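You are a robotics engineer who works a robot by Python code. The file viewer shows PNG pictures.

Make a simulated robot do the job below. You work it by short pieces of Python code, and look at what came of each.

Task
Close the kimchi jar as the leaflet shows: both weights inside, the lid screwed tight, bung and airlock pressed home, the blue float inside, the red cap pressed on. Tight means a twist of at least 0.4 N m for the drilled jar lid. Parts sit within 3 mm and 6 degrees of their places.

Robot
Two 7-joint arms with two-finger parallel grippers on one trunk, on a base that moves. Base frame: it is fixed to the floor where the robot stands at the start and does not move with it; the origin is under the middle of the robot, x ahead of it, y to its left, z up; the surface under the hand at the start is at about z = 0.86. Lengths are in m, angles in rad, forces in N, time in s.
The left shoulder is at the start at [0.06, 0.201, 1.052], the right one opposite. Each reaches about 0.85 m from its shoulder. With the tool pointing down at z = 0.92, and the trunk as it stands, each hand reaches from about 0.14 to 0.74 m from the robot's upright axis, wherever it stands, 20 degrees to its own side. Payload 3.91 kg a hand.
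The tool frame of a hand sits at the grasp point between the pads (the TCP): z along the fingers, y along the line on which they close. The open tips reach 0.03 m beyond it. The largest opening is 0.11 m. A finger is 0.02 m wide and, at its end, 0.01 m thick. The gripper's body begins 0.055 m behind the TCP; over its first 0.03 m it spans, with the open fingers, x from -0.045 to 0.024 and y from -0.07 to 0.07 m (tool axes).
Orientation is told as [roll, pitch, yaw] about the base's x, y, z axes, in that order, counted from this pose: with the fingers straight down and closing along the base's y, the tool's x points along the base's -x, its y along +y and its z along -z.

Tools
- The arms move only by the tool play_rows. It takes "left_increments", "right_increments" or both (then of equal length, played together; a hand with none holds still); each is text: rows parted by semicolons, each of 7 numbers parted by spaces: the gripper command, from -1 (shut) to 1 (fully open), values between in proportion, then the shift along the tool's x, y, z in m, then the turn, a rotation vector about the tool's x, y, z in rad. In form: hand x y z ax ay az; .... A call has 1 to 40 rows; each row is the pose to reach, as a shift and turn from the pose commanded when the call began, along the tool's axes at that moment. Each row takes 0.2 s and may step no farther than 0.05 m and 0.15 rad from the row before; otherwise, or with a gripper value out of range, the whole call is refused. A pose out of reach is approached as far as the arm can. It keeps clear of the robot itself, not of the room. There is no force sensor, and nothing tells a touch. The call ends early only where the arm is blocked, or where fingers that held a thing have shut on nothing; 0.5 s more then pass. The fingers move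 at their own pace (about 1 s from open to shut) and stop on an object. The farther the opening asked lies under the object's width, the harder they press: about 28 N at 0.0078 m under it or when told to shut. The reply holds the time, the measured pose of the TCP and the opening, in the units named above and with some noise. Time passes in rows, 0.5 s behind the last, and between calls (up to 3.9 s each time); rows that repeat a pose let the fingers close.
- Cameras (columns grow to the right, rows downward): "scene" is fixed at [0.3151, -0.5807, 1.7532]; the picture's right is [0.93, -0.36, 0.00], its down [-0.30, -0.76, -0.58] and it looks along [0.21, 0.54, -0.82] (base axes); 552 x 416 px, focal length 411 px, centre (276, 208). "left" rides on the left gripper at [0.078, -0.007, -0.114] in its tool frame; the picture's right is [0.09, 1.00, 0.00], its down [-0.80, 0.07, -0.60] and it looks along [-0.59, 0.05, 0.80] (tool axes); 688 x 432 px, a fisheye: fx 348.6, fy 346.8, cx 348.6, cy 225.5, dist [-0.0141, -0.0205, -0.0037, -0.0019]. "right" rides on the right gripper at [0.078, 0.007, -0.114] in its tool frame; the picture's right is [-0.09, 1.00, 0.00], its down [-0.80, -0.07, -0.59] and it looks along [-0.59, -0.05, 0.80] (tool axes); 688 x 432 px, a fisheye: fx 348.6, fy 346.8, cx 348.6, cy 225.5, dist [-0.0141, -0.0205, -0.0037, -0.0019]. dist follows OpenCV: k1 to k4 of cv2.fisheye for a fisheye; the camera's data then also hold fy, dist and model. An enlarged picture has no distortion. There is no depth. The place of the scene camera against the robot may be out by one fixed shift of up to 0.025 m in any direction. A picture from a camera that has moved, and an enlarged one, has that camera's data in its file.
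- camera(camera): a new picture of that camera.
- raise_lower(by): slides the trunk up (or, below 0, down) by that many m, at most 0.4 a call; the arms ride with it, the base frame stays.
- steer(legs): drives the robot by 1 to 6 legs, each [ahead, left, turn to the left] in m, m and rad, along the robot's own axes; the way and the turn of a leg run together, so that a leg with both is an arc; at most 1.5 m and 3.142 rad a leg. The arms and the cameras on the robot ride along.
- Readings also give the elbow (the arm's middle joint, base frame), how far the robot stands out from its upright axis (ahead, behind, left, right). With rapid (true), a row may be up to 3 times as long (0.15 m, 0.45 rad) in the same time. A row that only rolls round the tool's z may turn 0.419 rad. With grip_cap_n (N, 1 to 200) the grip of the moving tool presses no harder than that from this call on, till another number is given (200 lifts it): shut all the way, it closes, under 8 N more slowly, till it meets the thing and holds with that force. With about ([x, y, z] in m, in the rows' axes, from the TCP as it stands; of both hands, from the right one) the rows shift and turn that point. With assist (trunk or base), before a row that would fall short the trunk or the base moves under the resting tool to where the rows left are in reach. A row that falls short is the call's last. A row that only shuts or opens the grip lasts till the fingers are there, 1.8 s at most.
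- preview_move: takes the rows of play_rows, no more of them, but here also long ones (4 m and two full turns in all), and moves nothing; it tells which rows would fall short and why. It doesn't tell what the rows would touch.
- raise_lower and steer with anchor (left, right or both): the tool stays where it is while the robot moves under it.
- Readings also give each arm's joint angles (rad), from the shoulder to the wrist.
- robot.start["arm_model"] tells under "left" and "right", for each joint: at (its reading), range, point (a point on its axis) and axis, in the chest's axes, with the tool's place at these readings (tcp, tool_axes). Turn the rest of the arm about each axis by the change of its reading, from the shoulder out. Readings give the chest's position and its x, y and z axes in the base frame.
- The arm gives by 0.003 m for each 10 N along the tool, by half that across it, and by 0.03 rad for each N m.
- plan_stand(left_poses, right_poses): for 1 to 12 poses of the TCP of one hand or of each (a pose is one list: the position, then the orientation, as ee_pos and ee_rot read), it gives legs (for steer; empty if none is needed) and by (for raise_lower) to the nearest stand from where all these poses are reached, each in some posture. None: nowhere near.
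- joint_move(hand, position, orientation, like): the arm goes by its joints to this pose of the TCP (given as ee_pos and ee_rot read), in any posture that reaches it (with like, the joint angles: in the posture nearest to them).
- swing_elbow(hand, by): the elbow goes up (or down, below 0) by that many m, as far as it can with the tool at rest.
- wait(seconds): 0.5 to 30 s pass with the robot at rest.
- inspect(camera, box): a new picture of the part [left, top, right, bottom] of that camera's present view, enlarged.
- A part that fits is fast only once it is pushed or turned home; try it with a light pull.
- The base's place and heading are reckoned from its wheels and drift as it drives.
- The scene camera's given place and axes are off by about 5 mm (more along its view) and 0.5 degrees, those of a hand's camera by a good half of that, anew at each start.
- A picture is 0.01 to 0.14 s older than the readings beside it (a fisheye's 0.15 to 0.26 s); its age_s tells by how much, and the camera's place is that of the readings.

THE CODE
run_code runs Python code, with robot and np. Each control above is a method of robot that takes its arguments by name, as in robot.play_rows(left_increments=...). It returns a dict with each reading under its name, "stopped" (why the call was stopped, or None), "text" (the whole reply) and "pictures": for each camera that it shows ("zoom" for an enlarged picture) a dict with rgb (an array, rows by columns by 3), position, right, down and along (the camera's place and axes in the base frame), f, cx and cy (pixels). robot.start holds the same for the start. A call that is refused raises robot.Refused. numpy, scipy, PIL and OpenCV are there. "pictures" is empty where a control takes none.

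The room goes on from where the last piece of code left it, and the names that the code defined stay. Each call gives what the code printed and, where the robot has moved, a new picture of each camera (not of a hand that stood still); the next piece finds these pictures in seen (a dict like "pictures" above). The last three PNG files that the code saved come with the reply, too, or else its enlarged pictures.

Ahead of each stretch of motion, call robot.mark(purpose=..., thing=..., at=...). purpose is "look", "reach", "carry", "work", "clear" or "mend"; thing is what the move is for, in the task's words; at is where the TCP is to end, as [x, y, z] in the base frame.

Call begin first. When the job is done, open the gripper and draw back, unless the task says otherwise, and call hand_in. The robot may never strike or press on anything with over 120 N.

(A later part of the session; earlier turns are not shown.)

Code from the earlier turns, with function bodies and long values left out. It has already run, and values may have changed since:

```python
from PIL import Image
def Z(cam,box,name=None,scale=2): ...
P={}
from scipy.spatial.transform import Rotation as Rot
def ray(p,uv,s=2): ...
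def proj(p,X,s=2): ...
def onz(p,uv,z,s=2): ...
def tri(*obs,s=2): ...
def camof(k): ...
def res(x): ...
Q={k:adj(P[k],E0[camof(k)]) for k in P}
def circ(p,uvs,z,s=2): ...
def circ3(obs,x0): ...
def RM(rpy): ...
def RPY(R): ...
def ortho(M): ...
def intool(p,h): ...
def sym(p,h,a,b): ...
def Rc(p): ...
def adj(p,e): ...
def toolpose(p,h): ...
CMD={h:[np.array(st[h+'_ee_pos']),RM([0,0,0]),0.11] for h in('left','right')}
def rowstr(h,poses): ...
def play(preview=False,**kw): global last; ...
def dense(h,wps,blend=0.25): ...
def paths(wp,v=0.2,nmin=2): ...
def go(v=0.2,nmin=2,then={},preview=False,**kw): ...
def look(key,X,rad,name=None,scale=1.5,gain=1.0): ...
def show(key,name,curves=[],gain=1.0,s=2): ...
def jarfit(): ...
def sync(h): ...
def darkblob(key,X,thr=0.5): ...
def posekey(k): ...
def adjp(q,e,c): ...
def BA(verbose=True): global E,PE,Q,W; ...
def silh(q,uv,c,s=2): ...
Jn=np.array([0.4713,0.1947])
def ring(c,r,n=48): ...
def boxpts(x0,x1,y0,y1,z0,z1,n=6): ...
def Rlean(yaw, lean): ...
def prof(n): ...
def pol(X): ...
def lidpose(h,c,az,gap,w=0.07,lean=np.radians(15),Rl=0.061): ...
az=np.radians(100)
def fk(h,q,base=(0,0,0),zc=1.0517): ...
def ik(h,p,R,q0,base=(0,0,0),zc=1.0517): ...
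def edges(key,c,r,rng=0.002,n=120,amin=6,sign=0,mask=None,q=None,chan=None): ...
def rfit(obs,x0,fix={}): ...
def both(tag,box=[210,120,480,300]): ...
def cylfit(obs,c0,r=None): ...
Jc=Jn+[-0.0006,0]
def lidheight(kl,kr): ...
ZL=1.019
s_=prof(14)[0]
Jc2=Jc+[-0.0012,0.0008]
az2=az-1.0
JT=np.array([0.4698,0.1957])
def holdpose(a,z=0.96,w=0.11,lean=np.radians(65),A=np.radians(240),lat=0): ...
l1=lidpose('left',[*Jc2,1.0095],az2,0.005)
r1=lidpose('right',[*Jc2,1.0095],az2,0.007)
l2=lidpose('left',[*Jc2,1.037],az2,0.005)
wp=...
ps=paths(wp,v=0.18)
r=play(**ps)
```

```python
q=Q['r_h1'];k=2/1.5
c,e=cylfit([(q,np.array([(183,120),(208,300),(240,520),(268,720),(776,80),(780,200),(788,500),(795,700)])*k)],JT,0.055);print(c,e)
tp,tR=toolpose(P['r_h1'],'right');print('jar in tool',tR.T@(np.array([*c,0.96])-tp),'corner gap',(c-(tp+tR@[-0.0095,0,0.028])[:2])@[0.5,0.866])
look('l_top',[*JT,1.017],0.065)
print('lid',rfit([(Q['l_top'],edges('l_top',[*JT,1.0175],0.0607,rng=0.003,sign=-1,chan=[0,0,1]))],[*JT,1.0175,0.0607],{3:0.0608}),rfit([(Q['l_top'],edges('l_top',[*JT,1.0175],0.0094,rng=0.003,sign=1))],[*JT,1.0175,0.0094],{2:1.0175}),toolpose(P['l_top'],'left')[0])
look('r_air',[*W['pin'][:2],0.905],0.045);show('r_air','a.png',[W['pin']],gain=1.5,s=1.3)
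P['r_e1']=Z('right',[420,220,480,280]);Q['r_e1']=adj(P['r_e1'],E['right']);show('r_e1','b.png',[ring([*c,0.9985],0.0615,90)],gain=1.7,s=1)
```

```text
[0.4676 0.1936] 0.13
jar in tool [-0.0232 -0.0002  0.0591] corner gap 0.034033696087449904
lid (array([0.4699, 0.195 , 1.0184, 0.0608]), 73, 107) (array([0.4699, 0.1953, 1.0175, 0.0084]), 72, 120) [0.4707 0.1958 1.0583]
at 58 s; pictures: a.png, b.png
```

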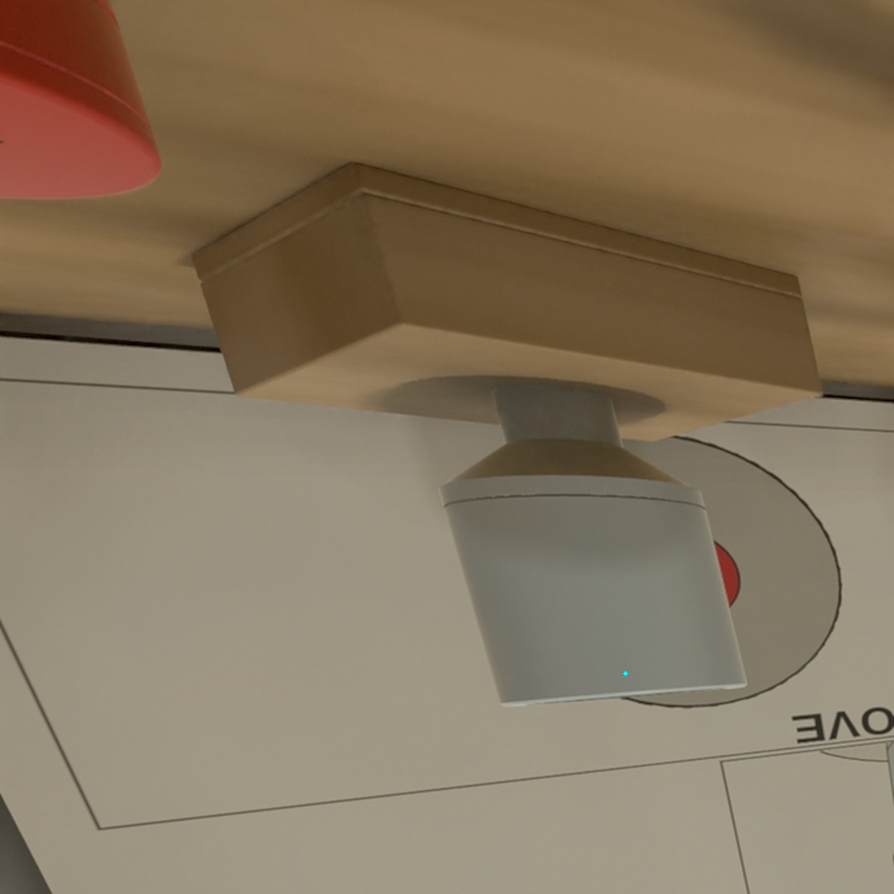

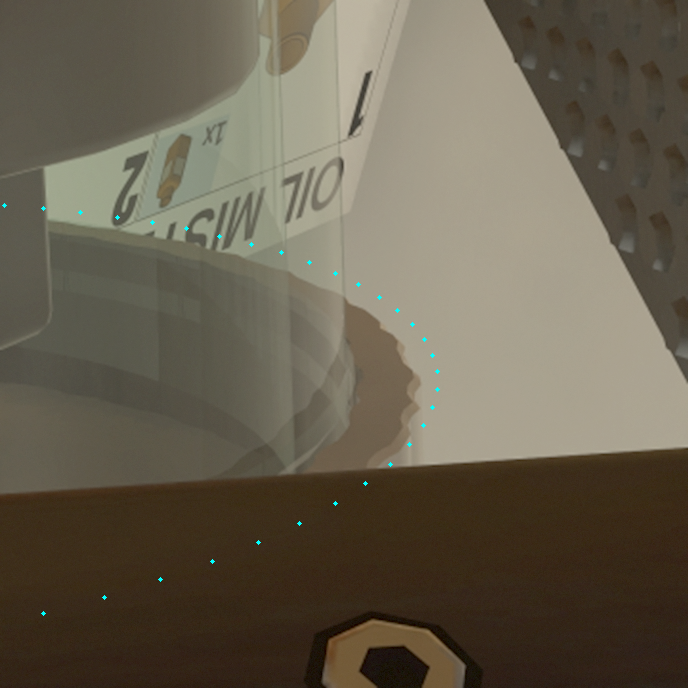

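```python
n=14;s_=prof(n)[0];pl,Rl_,wl=CMD['left'];yaw=az2-np.pi+0.9
ps={'left':[(np.array([0.4696,0.1954,1.06-0.004*0*s])*0+pl,RM([0,0,yaw+4.2*s]),wl) for s in s_],'right':[holdpose(0.036-0.020*s) for s in s_]}
def rowstr(h,poses):
    p0,Ra,_=CMD[h];out=[];prev=np.zeros(3)
    for p,R,w in poses:
        d=Ra.T@(p-p0);a=Rot.from_matrix(Ra.T@R).as_rotvec();m=np.linalg.norm(a)
        if m>1e-6:
            b=a-2*np.pi*a/m
            if np.linalg.norm(b-prev)<np.linalg.norm(a-prev):a=b
        prev=a
        out.append(' '.join('%.5f'%(v+0.0) for v in[np.clip(2*w/0.11-1,-1,1),*d,*a]))
    return ';'.join(out)
for h in ps: ps[h].append((ps[h][-1][0],ps[h][-1][1],0 if h=='right' else wl))
r=play(preview=True,**ps)
assert 'every row' in r['text']
robot.mark(purpose='reach',thing='kimchi jar',at=list(ps['right'][-1][0]))
r=play(**ps);yaw+=4.2;print([l for l in r['text'].split('\n') if 'allow' in l])
look('l_top2',[*JT,1.017],0.065)
print('lid',rfit([(Q['l_top2'],edges('l_top2',[*JT,1.0175],0.0607,rng=0.003,sign=-1,chan=[0,0,1]))],[*JT,1.0175,0.0607],{2:1.018}),toolpose(P['l_top2'],'left')[0])
print('lid',rfit([(Q['l_top'],edges('l_top',[*JT,1.0175],0.0607,rng=0.003,sign=-1,chan=[0,0,1]))],[*JT,1.0175,0.0607],{2:1.018}),toolpose(P['l_top'],'left')[0])
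P['r_h2']=Z('right',[210,130,490,300]);Q['r_h2']=adj(P['r_h2'],E['right']);show('r_h2','a.png',gain=1.6,s=1.5)
```

```text
every row is in reach
left rows 15 cmd [0.4698 0.1957 1.06  ] [0.     0.     2.7037] err mm [-1.8 -0.2  0.5] rot [0.0027 0.001  0.0023] w 0.0887 q [0.047, 0.017, 0.01, 1.901, -0.377, 1.234, 2.798]
right rows 15 cmd [0.4471 0.1564 0.9632] [-0.     -1.1345  1.0472] err mm [-2.2043 -1.2898  1.7766] rot [-0.0006  0.0058 -0.0002] w 0.1072 q [-1.138, 0.927, -0.183, 2.021, -0.03, -0.63, -0.023]
t 61.6 stopped None
["left joints allow a turn about the tool's z of: [5.76, -0.175]", "right joints allow a turn about the tool's z of: [5.236, -1.571]"]
lid (array([0.4684, 0.1966, 1.018 , 0.0613]), 75, 102) [0.468  0.1962 1.0595]
lid (array([0.4699, 0.1948, 1.018 , 0.061 ]), 73, 107) [0.4707 0.1958 1.0583]
at 62 s; pictures: scene, right, left, a.png
```

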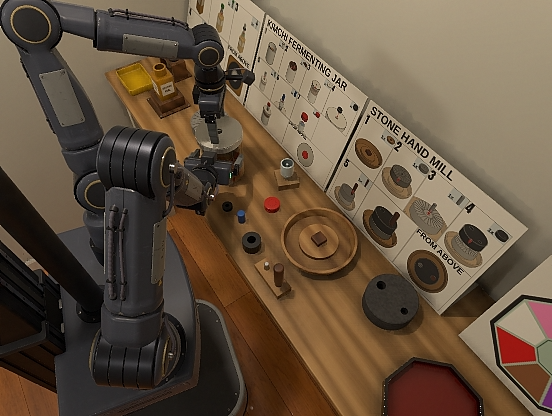

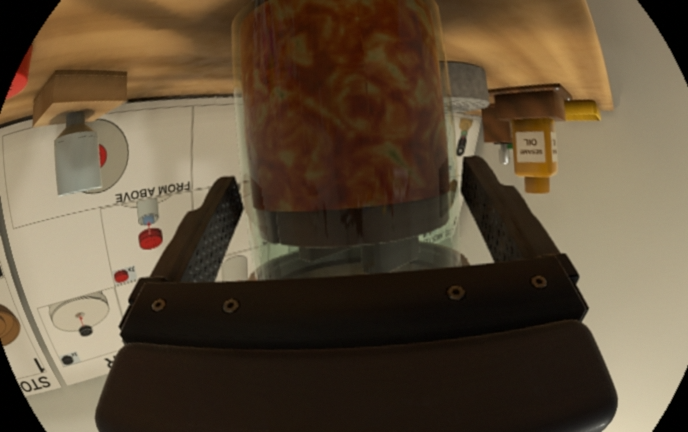

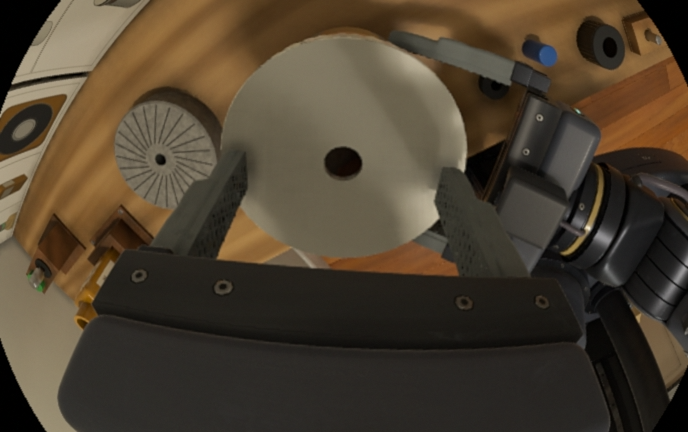

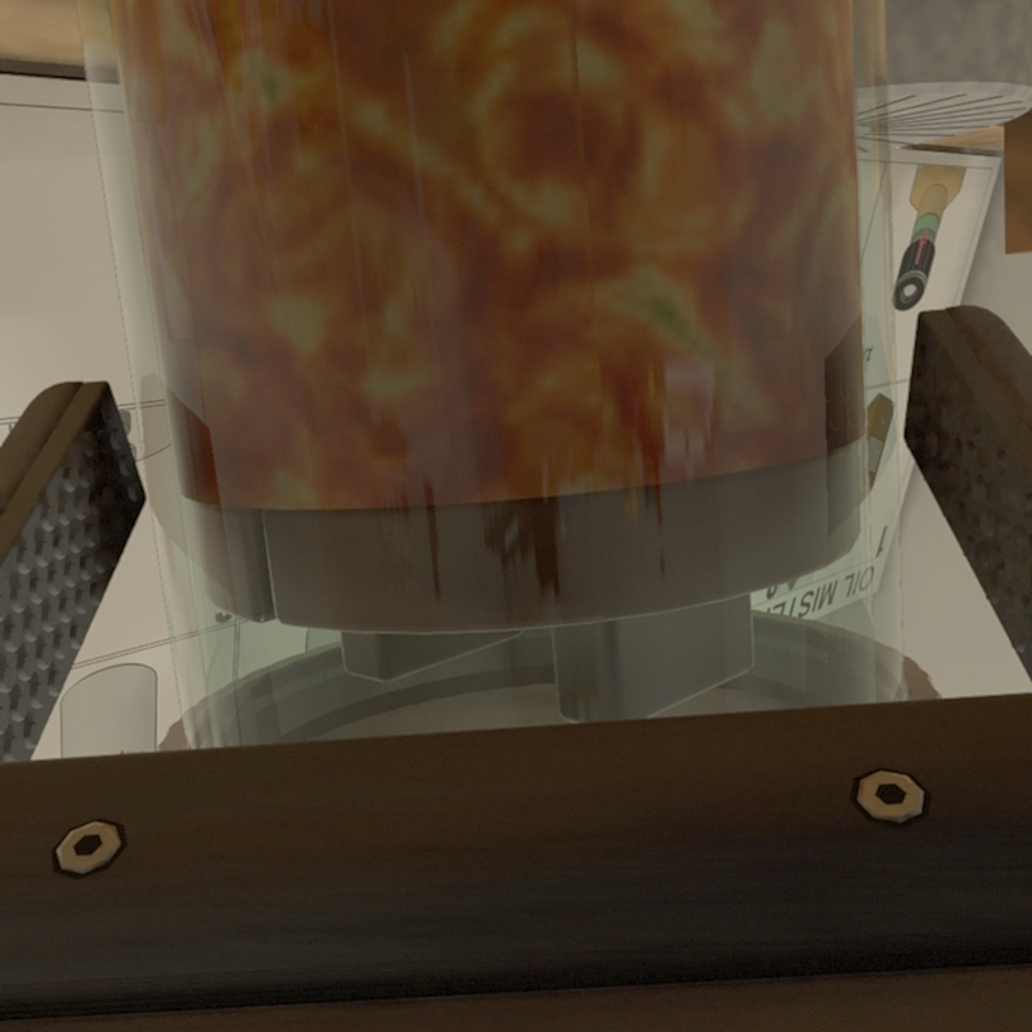

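```python
SH=[]
def snap():
    a=Z('right',[245,235,305,285])['rgb'];b=Z('left',[305,22,385,62])['rgb'];SH.append((a,b))
    row=lambda i:np.hstack([SH[i][0][170:600],SH[i][1][130:560]])
    im=np.vstack([row(-2),row(-1)]) if len(SH)>1 else row(-1)
    Image.fromarray((255*(im/255.)**0.7).astype(np.uint8)).save('a.png')
snap()
pl=CMD['left'][0].copy();zt=1.042
robot.mark(purpose='work',thing='drilled jar lid',at=[pl[0],pl[1],zt-0.0015])
ps=paths({'left':[([pl[0],pl[1],zt],None,None)]},v=0.04)
ps['left']+=[(np.array([pl[0],pl[1],zt-0.0015*s]),RM([0,0,yaw-2.6*s]),wl) for s in prof(21)[0]]
r=play(**ps);yaw-=2.6;zt-=0.0015;snap();print(r['right_ee_pos'],r['right_ee_rot'],r['right_gripper_width'])
```

```text
left rows 25 cmd [0.4698 0.1957 1.0405] [0.     0.     0.1037] err mm [-1.2 -0.2  7. ] rot [ 0.0026 -0.0058  0.0053] w 0.0887 q [0.098, 0.033, 0.044, 1.923, -0.38, 1.187, 0.201]
t 66.9 stopped None
[0.4448, 0.155, 0.965] [0.01, -1.131, 1.037] 0.1071
at 67 s; pictures: scene, left, a.png
```

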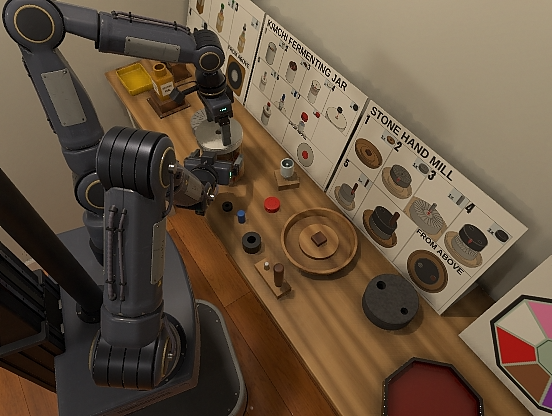

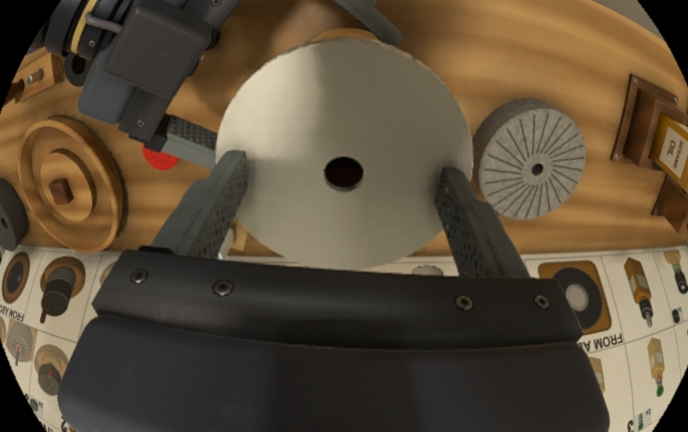

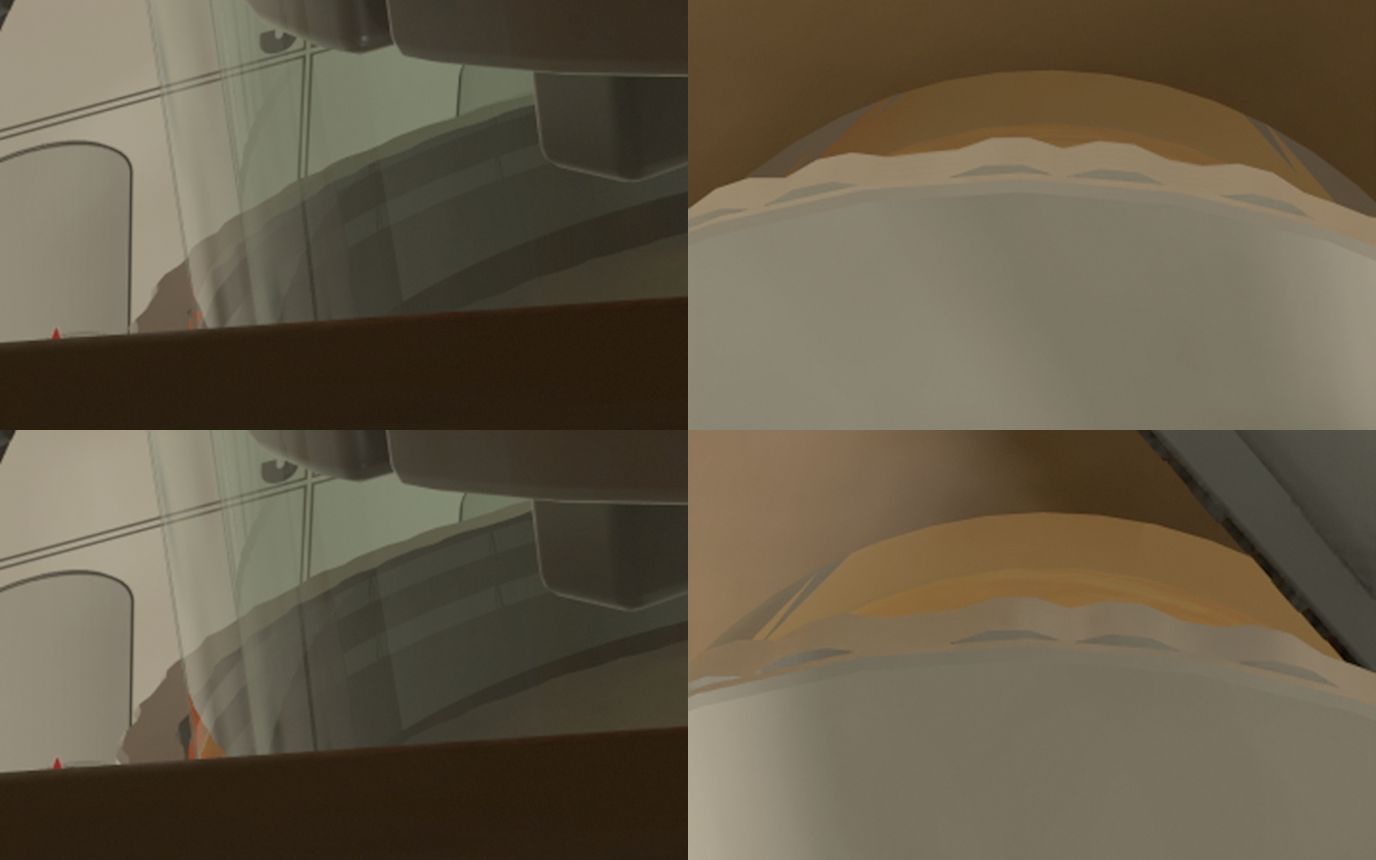

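```python
def turn(a,dz=0,n=None):
    global yaw,zt
    if n is None:
        n=3
        while prof(n)[1]*a>0.145:n+=1
    r=play(left=[(np.array([pl[0],pl[1],zt-dz*s]),RM([0,0,yaw-a*s]),wl) for s in prof(n)[0]]);yaw-=a;zt-=dz;snap()
    print('right',np.array(r['right_ee_pos'])-CMD['right'][0],Rot.from_matrix(RM(r['right_ee_rot'])@CMD['right'][1].T).as_rotvec(),r['right_gripper_width'])
    for h in('left','right'):
        tp,tR=toolpose(robot.camera(camera=h)['pictures'][h],h);print('cam',h,tp-CMD[h][0],Rot.from_matrix(tR@CMD[h][1].T).as_rotvec())
turn(1.3)
```

```text
left rows 13 cmd [0.4698 0.1957 1.0405] [ 0.      0.     -1.1963] err mm [-1.  -1.1  5.2] rot [-0.0033 -0.0024  0.0073] w 0.0887 q [0.12, 0.035, 0.066, 1.925, -0.379, 1.187, -1.101]
t 69.7 stopped None
right [-0.0024 -0.0015  0.0019] [-0.0015  0.0043 -0.0019] 0.107
cam left [-0.0012  0.0001  0.006 ] [-0.0023 -0.0011  0.0066]
cam right [-0.0006 -0.001   0.002 ] [-0.0014  0.004  -0.0034]
at 70 s; pictures: scene, left, a.png
```

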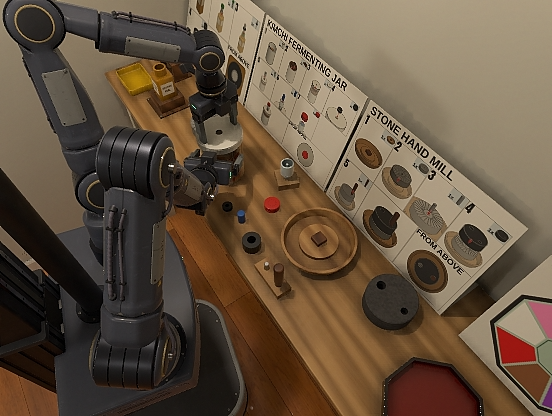

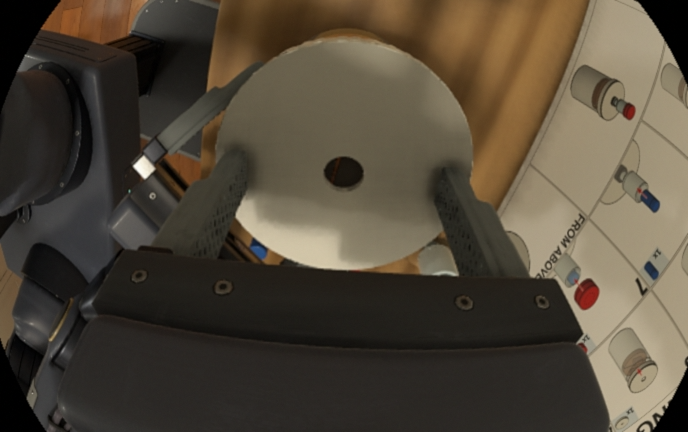

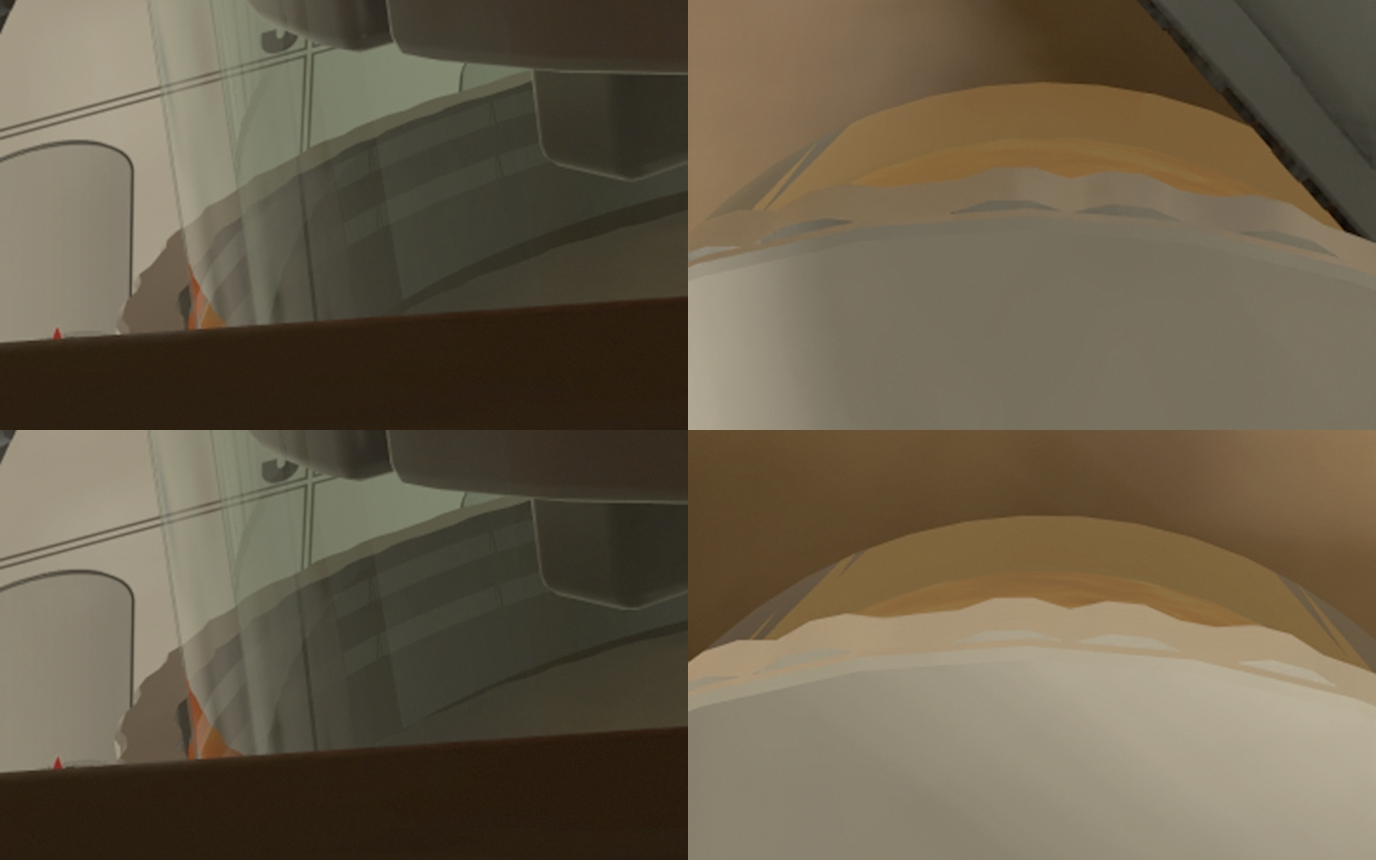

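```python
turn(1.1,0.0005)
```

```text
left rows 10 cmd [0.4698 0.1957 1.04  ] [ 0.      0.     -2.2963] err mm [-0.6  0.2  5.8] rot [-0.0007 -0.0007  0.0023] w 0.0887 q [0.141, 0.035, 0.086, 1.927, -0.382, 1.185, -2.201]
t 72.0 stopped None
right [-0.0019 -0.0017  0.0014] [-0.0024  0.0028 -0.0045] 0.1066
cam left [-0.0013  0.001   0.006 ] [0.0012 0.     0.0014]
cam right [-0.002  -0.0016  0.0016] [-0.0017  0.0025 -0.005 ]
at 72 s; pictures: scene, left, a.png
```

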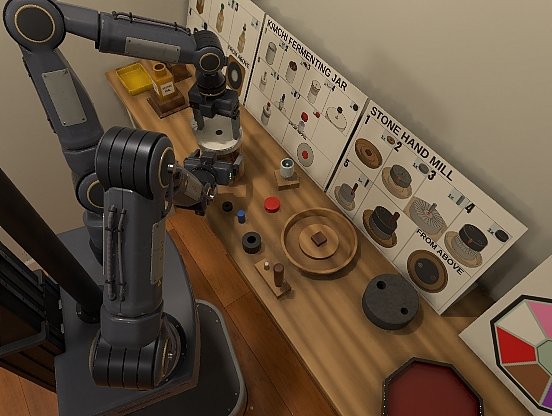

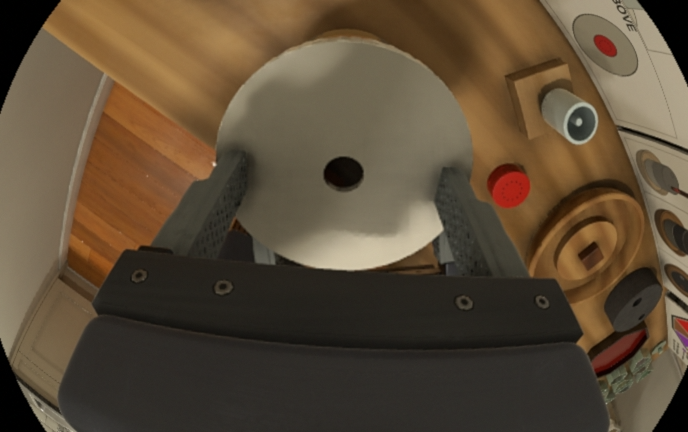

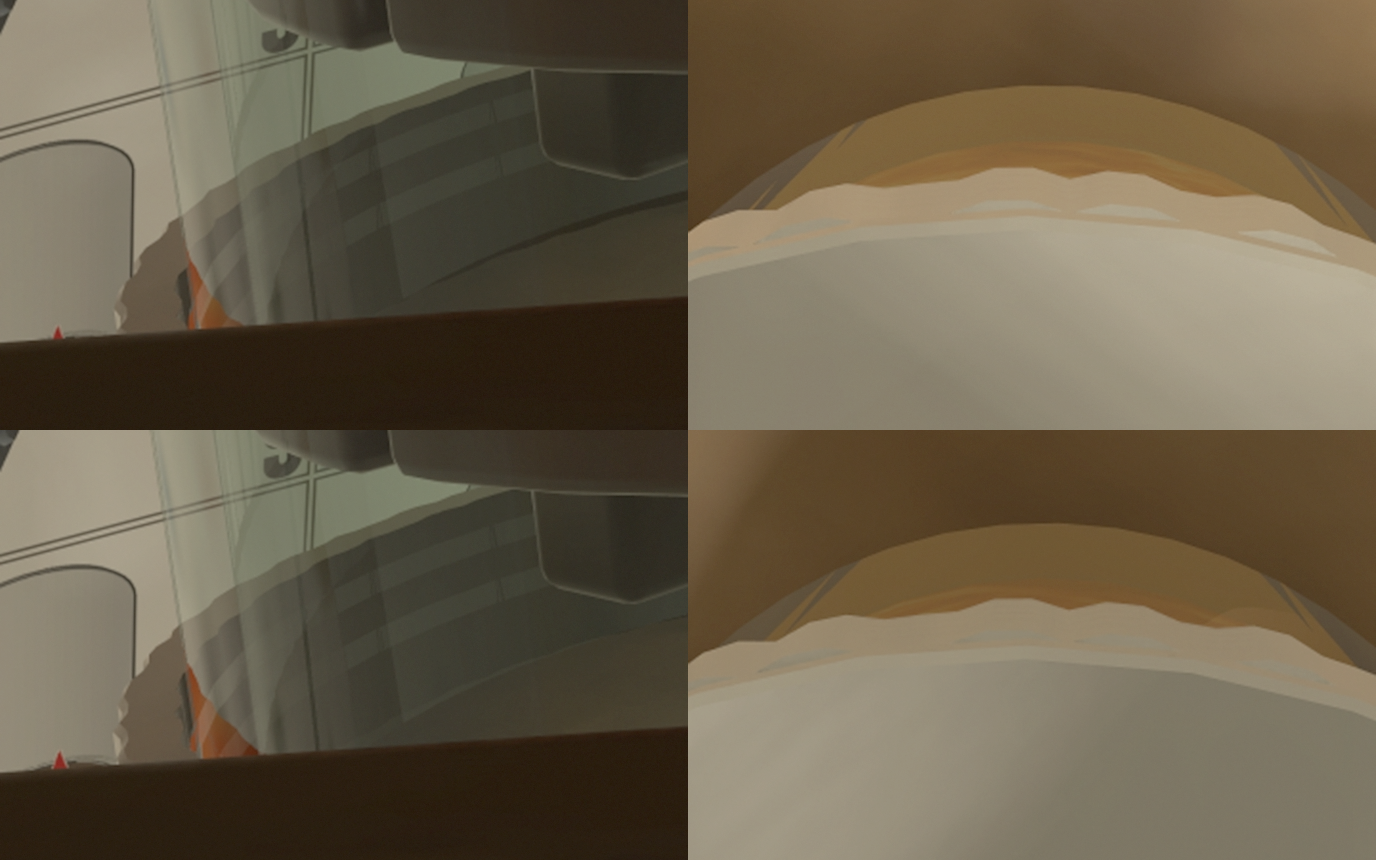

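```python
turn(0.62,0.0003)
```

```text
left rows 7 cmd [0.4698 0.1957 1.0397] [ 0.      0.     -2.9163] err mm [-0.7  0.5  5.6] rot [-0.0003 -0.0031  0.0023] w 0.0887 q [0.154, 0.033, 0.096, 1.93, -0.384, 1.18, -2.824]
t 73.8 stopped None
right [-0.0019 -0.0021  0.0015] [-0.0013  0.0027 -0.0046] 0.1061
cam left [-0.0003  0.0005  0.0053] [ 0.0023 -0.0041  0.0008]
cam right [-0.0017 -0.0024  0.0015] [0.0002 0.0023 0.0001]
at 74 s; pictures: scene, left, a.png
```

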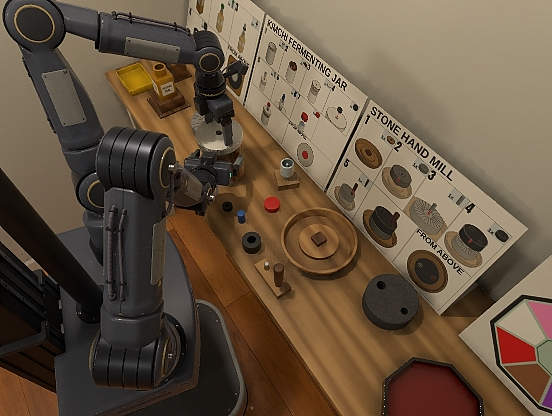

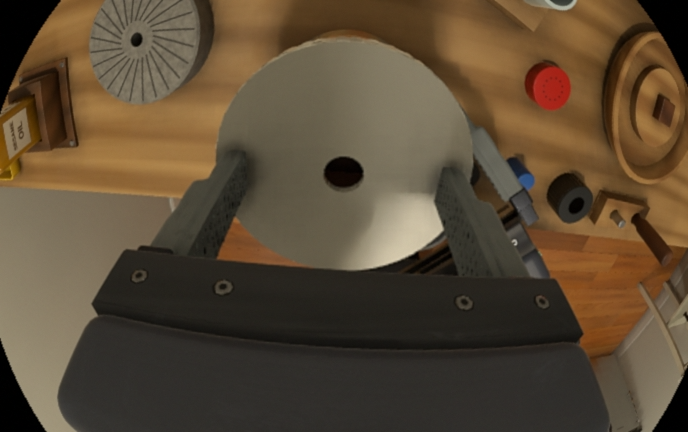

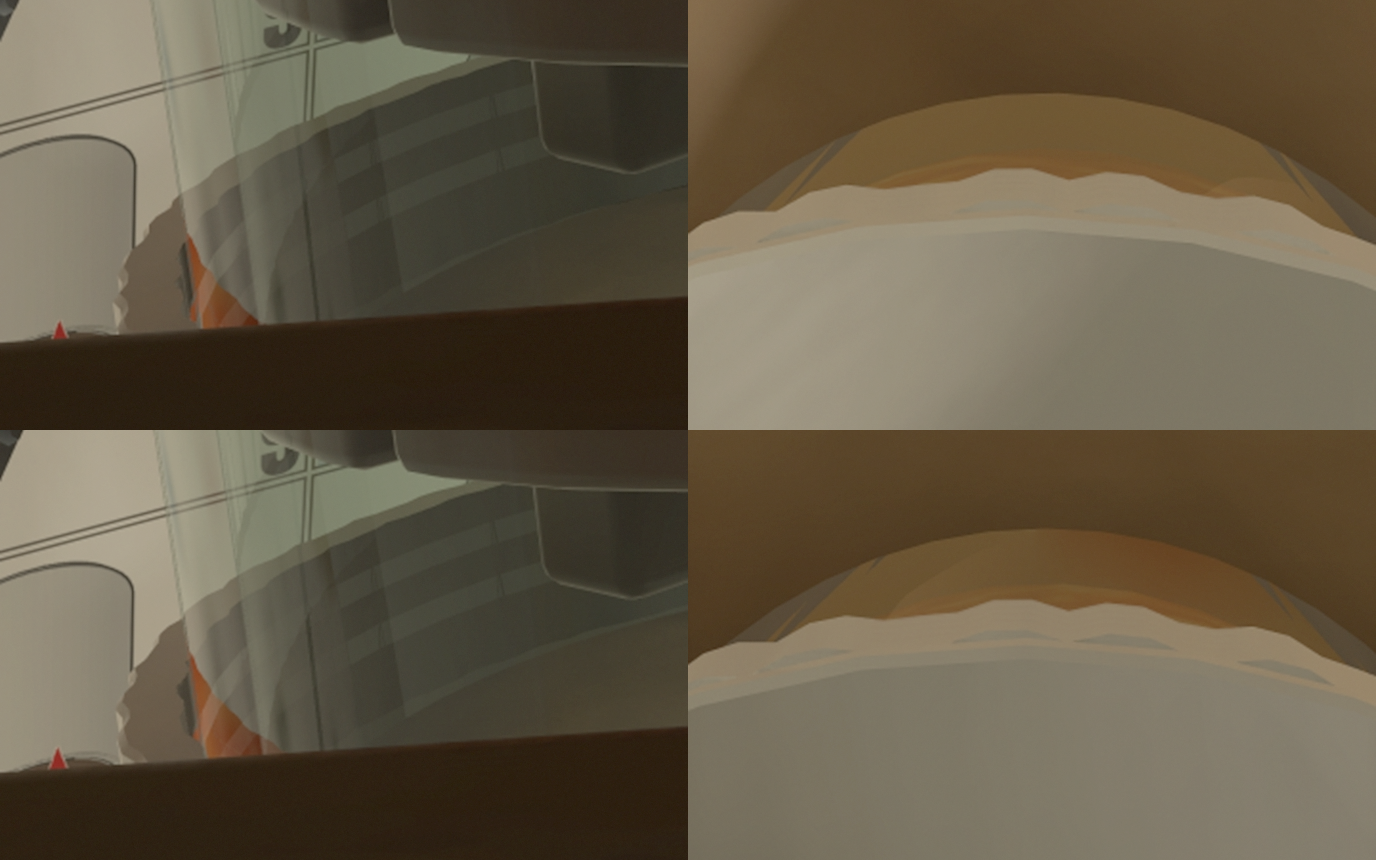

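```python
robot.mark(purpose='work',thing='drilled jar lid',at=[pl[0],pl[1],1.039])
def row(z,y): return (np.array([pl[0],pl[1],z]),RM([0,0,y]),wl)
rows=[row(1.045,yaw),row(1.052,yaw)]+[row(1.052,yaw+3.8*s) for s in prof(13)[0]]
yaw+=3.8;zt=1.0395
rows+=[row(1.047,yaw),row(1.042,yaw),row(zt,yaw)]
r=play(left=rows);snap()
turn(0.9,0.0003)
```

```text
left rows 18 cmd [0.4698 0.1957 1.0395] [0.     0.     0.8837] err mm [-0.1 -0.6  6.3] rot [0.     0.     0.0033] w 0.0887 q [0.087, 0.038, 0.028, 1.927, -0.38, 1.182, 0.974]
t 77.5 stopped None
left rows 9 cmd [0.4698 0.1957 1.0392] [ 0.      0.     -0.0163] err mm [-0.6  0.1  5.2] rot [-0.001  -0.004   0.0143] w 0.0887 q [0.101, 0.035, 0.044, 1.93, -0.382, 1.178, 0.087]
t 79.6 stopped None
right [-0.0021 -0.0027  0.0012] [-0.0002  0.0045  0.004 ] 0.106
cam left [0.0001 0.0003 0.0051] [ 0.0001 -0.0045  0.0151]
cam right [-0.0013 -0.0031  0.0018] [0.0024 0.0052 0.0027]
at 80 s; pictures: scene, left, a.png
```

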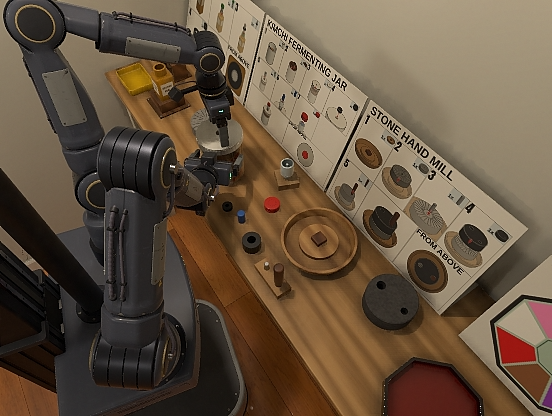

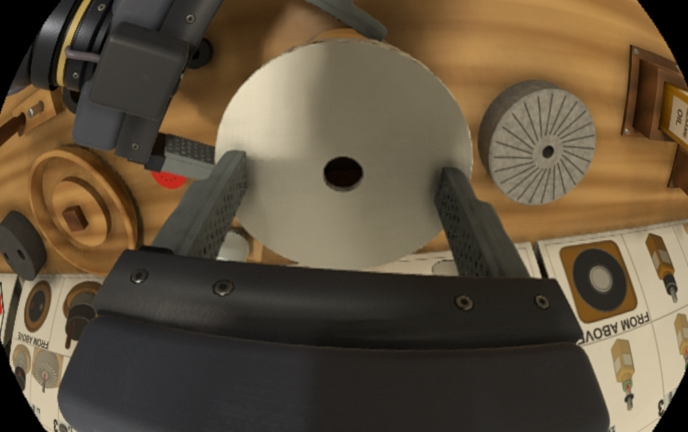

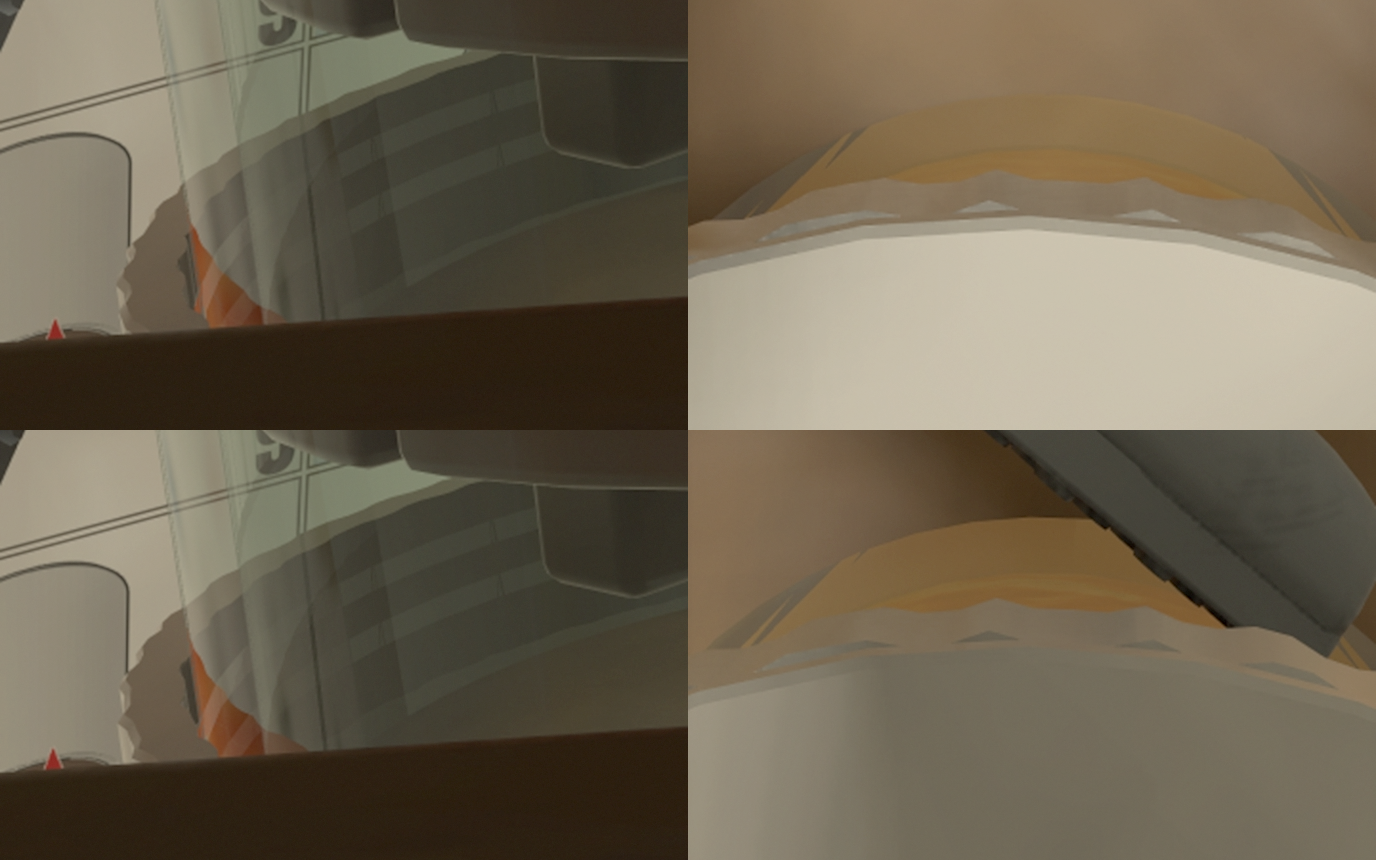

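```python
turn(0.16,0.0005)
```

```text
left rows 3 cmd [0.4698 0.1957 1.0387] [ 0.      0.     -0.1763] err mm [-0.6  0.   5.6] rot [-0.0007 -0.0039  0.0243] w 0.0887 q [0.105, 0.035, 0.045, 1.93, -0.38, 1.176, -0.066]
t 80.4 stopped None
right [-0.0021 -0.0027  0.0012] [-0.0002  0.0045  0.004 ] 0.106
cam left [-0.0014  0.0018  0.0062] [-0.0016 -0.006   0.0222]
cam right [-0.0014 -0.0031  0.0018] [0.0022 0.0054 0.0025]
at 80 s; pictures: scene, left, a.png
```

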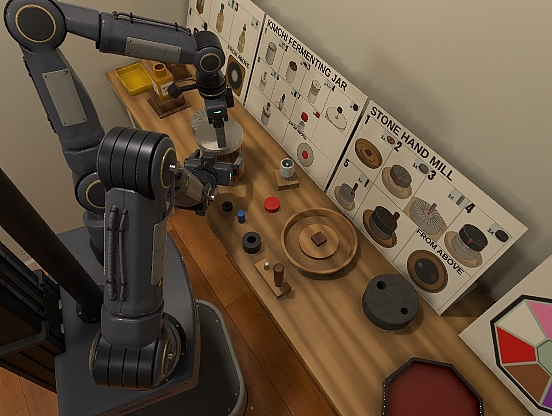

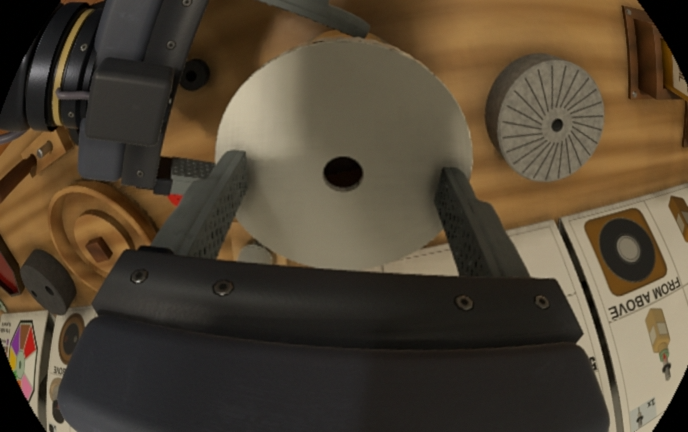

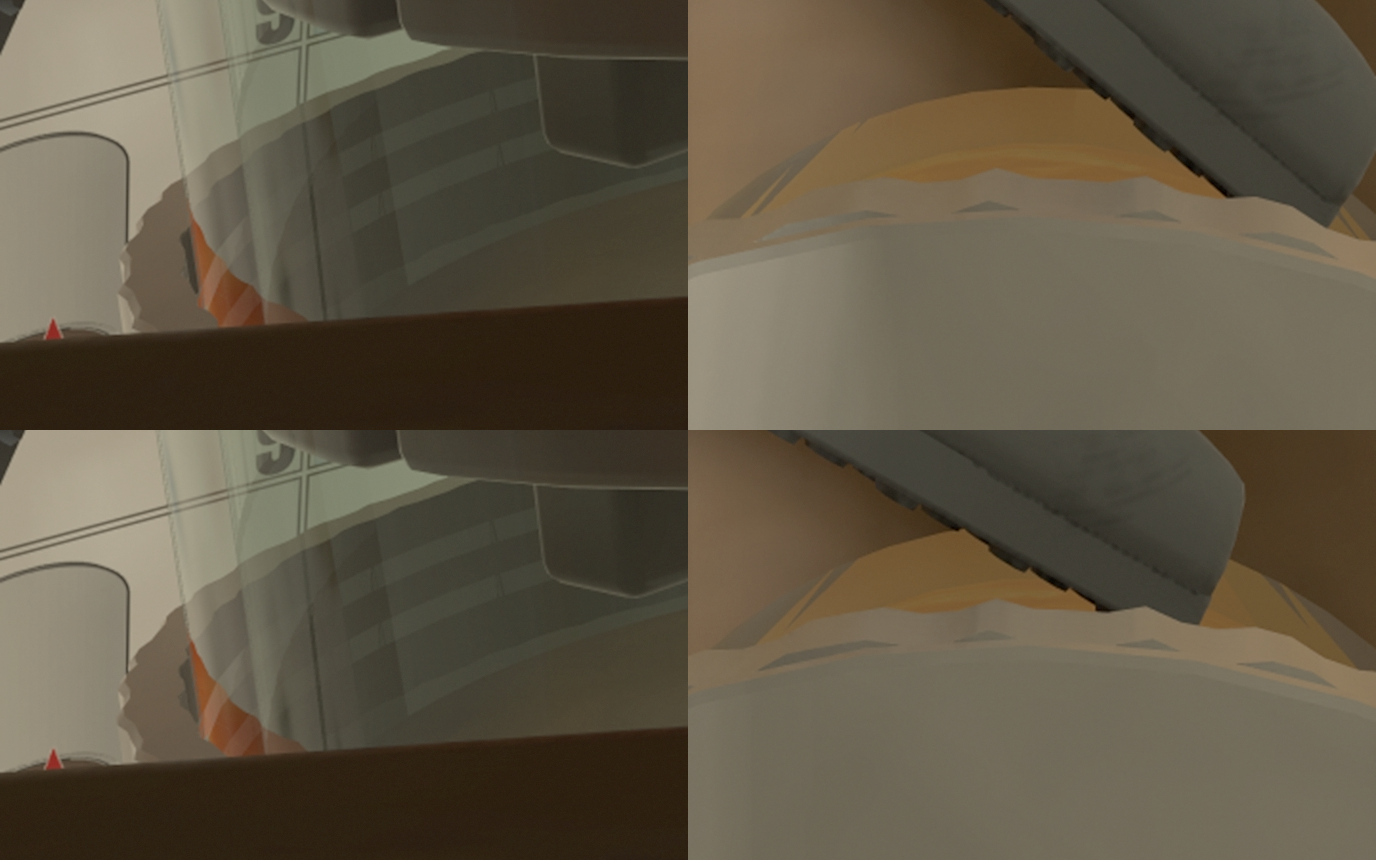

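```python
turn(0.11,0.0005)
look('l_top3',[*JT,1.012],0.065);tp,tR=toolpose(P['l_top3'],'left')
print('lid',rfit([(Q['l_top3'],edges('l_top3',[*JT,1.014],0.0607,rng=0.003,sign=-1,chan=[0,0,1]))],[*JT,1.014,0.0607],{3:0.0607}),tp)
```

```text
left rows 3 cmd [0.4698 0.1957 1.0382] [ 0.      0.     -0.2863] err mm [-0.6  0.   6. ] rot [-0.0022 -0.0077  0.0263] w 0.0881 q [0.108, 0.035, 0.047, 1.93, -0.38, 1.175, -0.173]
t 81.2 stopped None
right [-0.0021 -0.0027  0.0012] [0.0017 0.0039 0.0029] 0.106
cam left [-0.001   0.0006  0.0058] [-0.0011 -0.0072  0.0261]
cam right [-0.0014 -0.0032  0.0018] [0.0021 0.0055 0.002 ]
lid (array([0.4686, 0.1962, 1.0137, 0.0607]), 66, 100) [0.4688 0.1963 1.044 ]
at 81 s; pictures: scene, left, a.png
```

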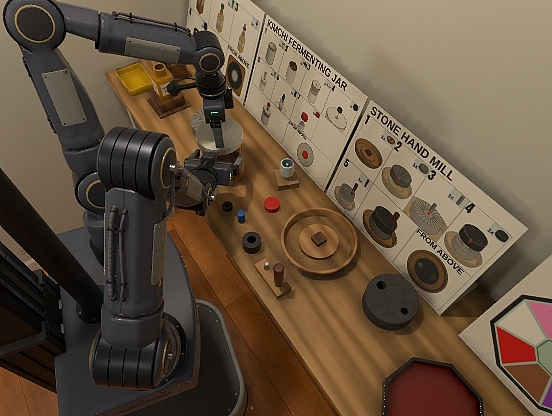

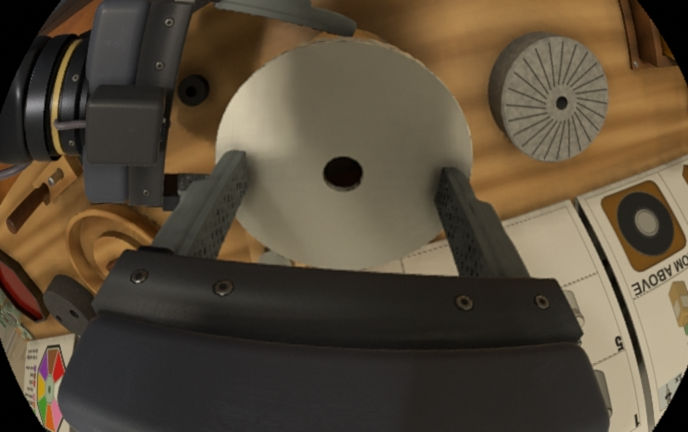

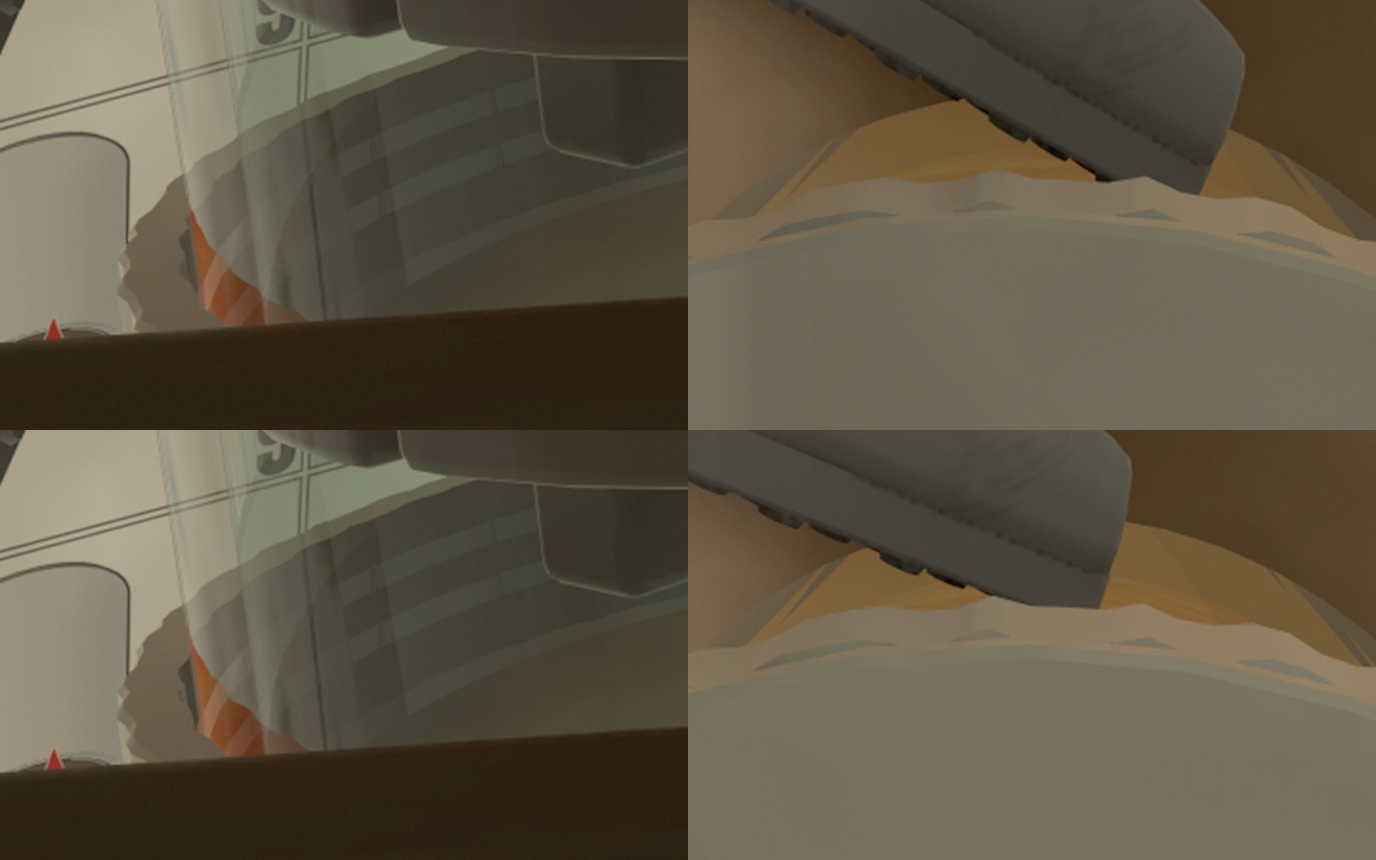

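```python
turn(0.16,0.0)
```

```text
left rows 3 cmd [0.4698 0.1957 1.0382] [ 0.      0.     -0.4463] err mm [-1.2 -0.6  6.3] rot [-0.003  -0.0041  0.0253] w 0.088 q [0.11, 0.037, 0.051, 1.93, -0.379, 1.175, -0.333]
t 82.1 stopped None
right [-0.0022 -0.0027  0.0012] [0.0017 0.0039 0.0029] 0.106
cam left [-0.0004  0.0002  0.0056] [-0.0031 -0.0054  0.0255]
cam right [-0.0014 -0.0031  0.0018] [0.0023 0.0055 0.0013]
at 82 s; pictures: scene, left, a.png
```

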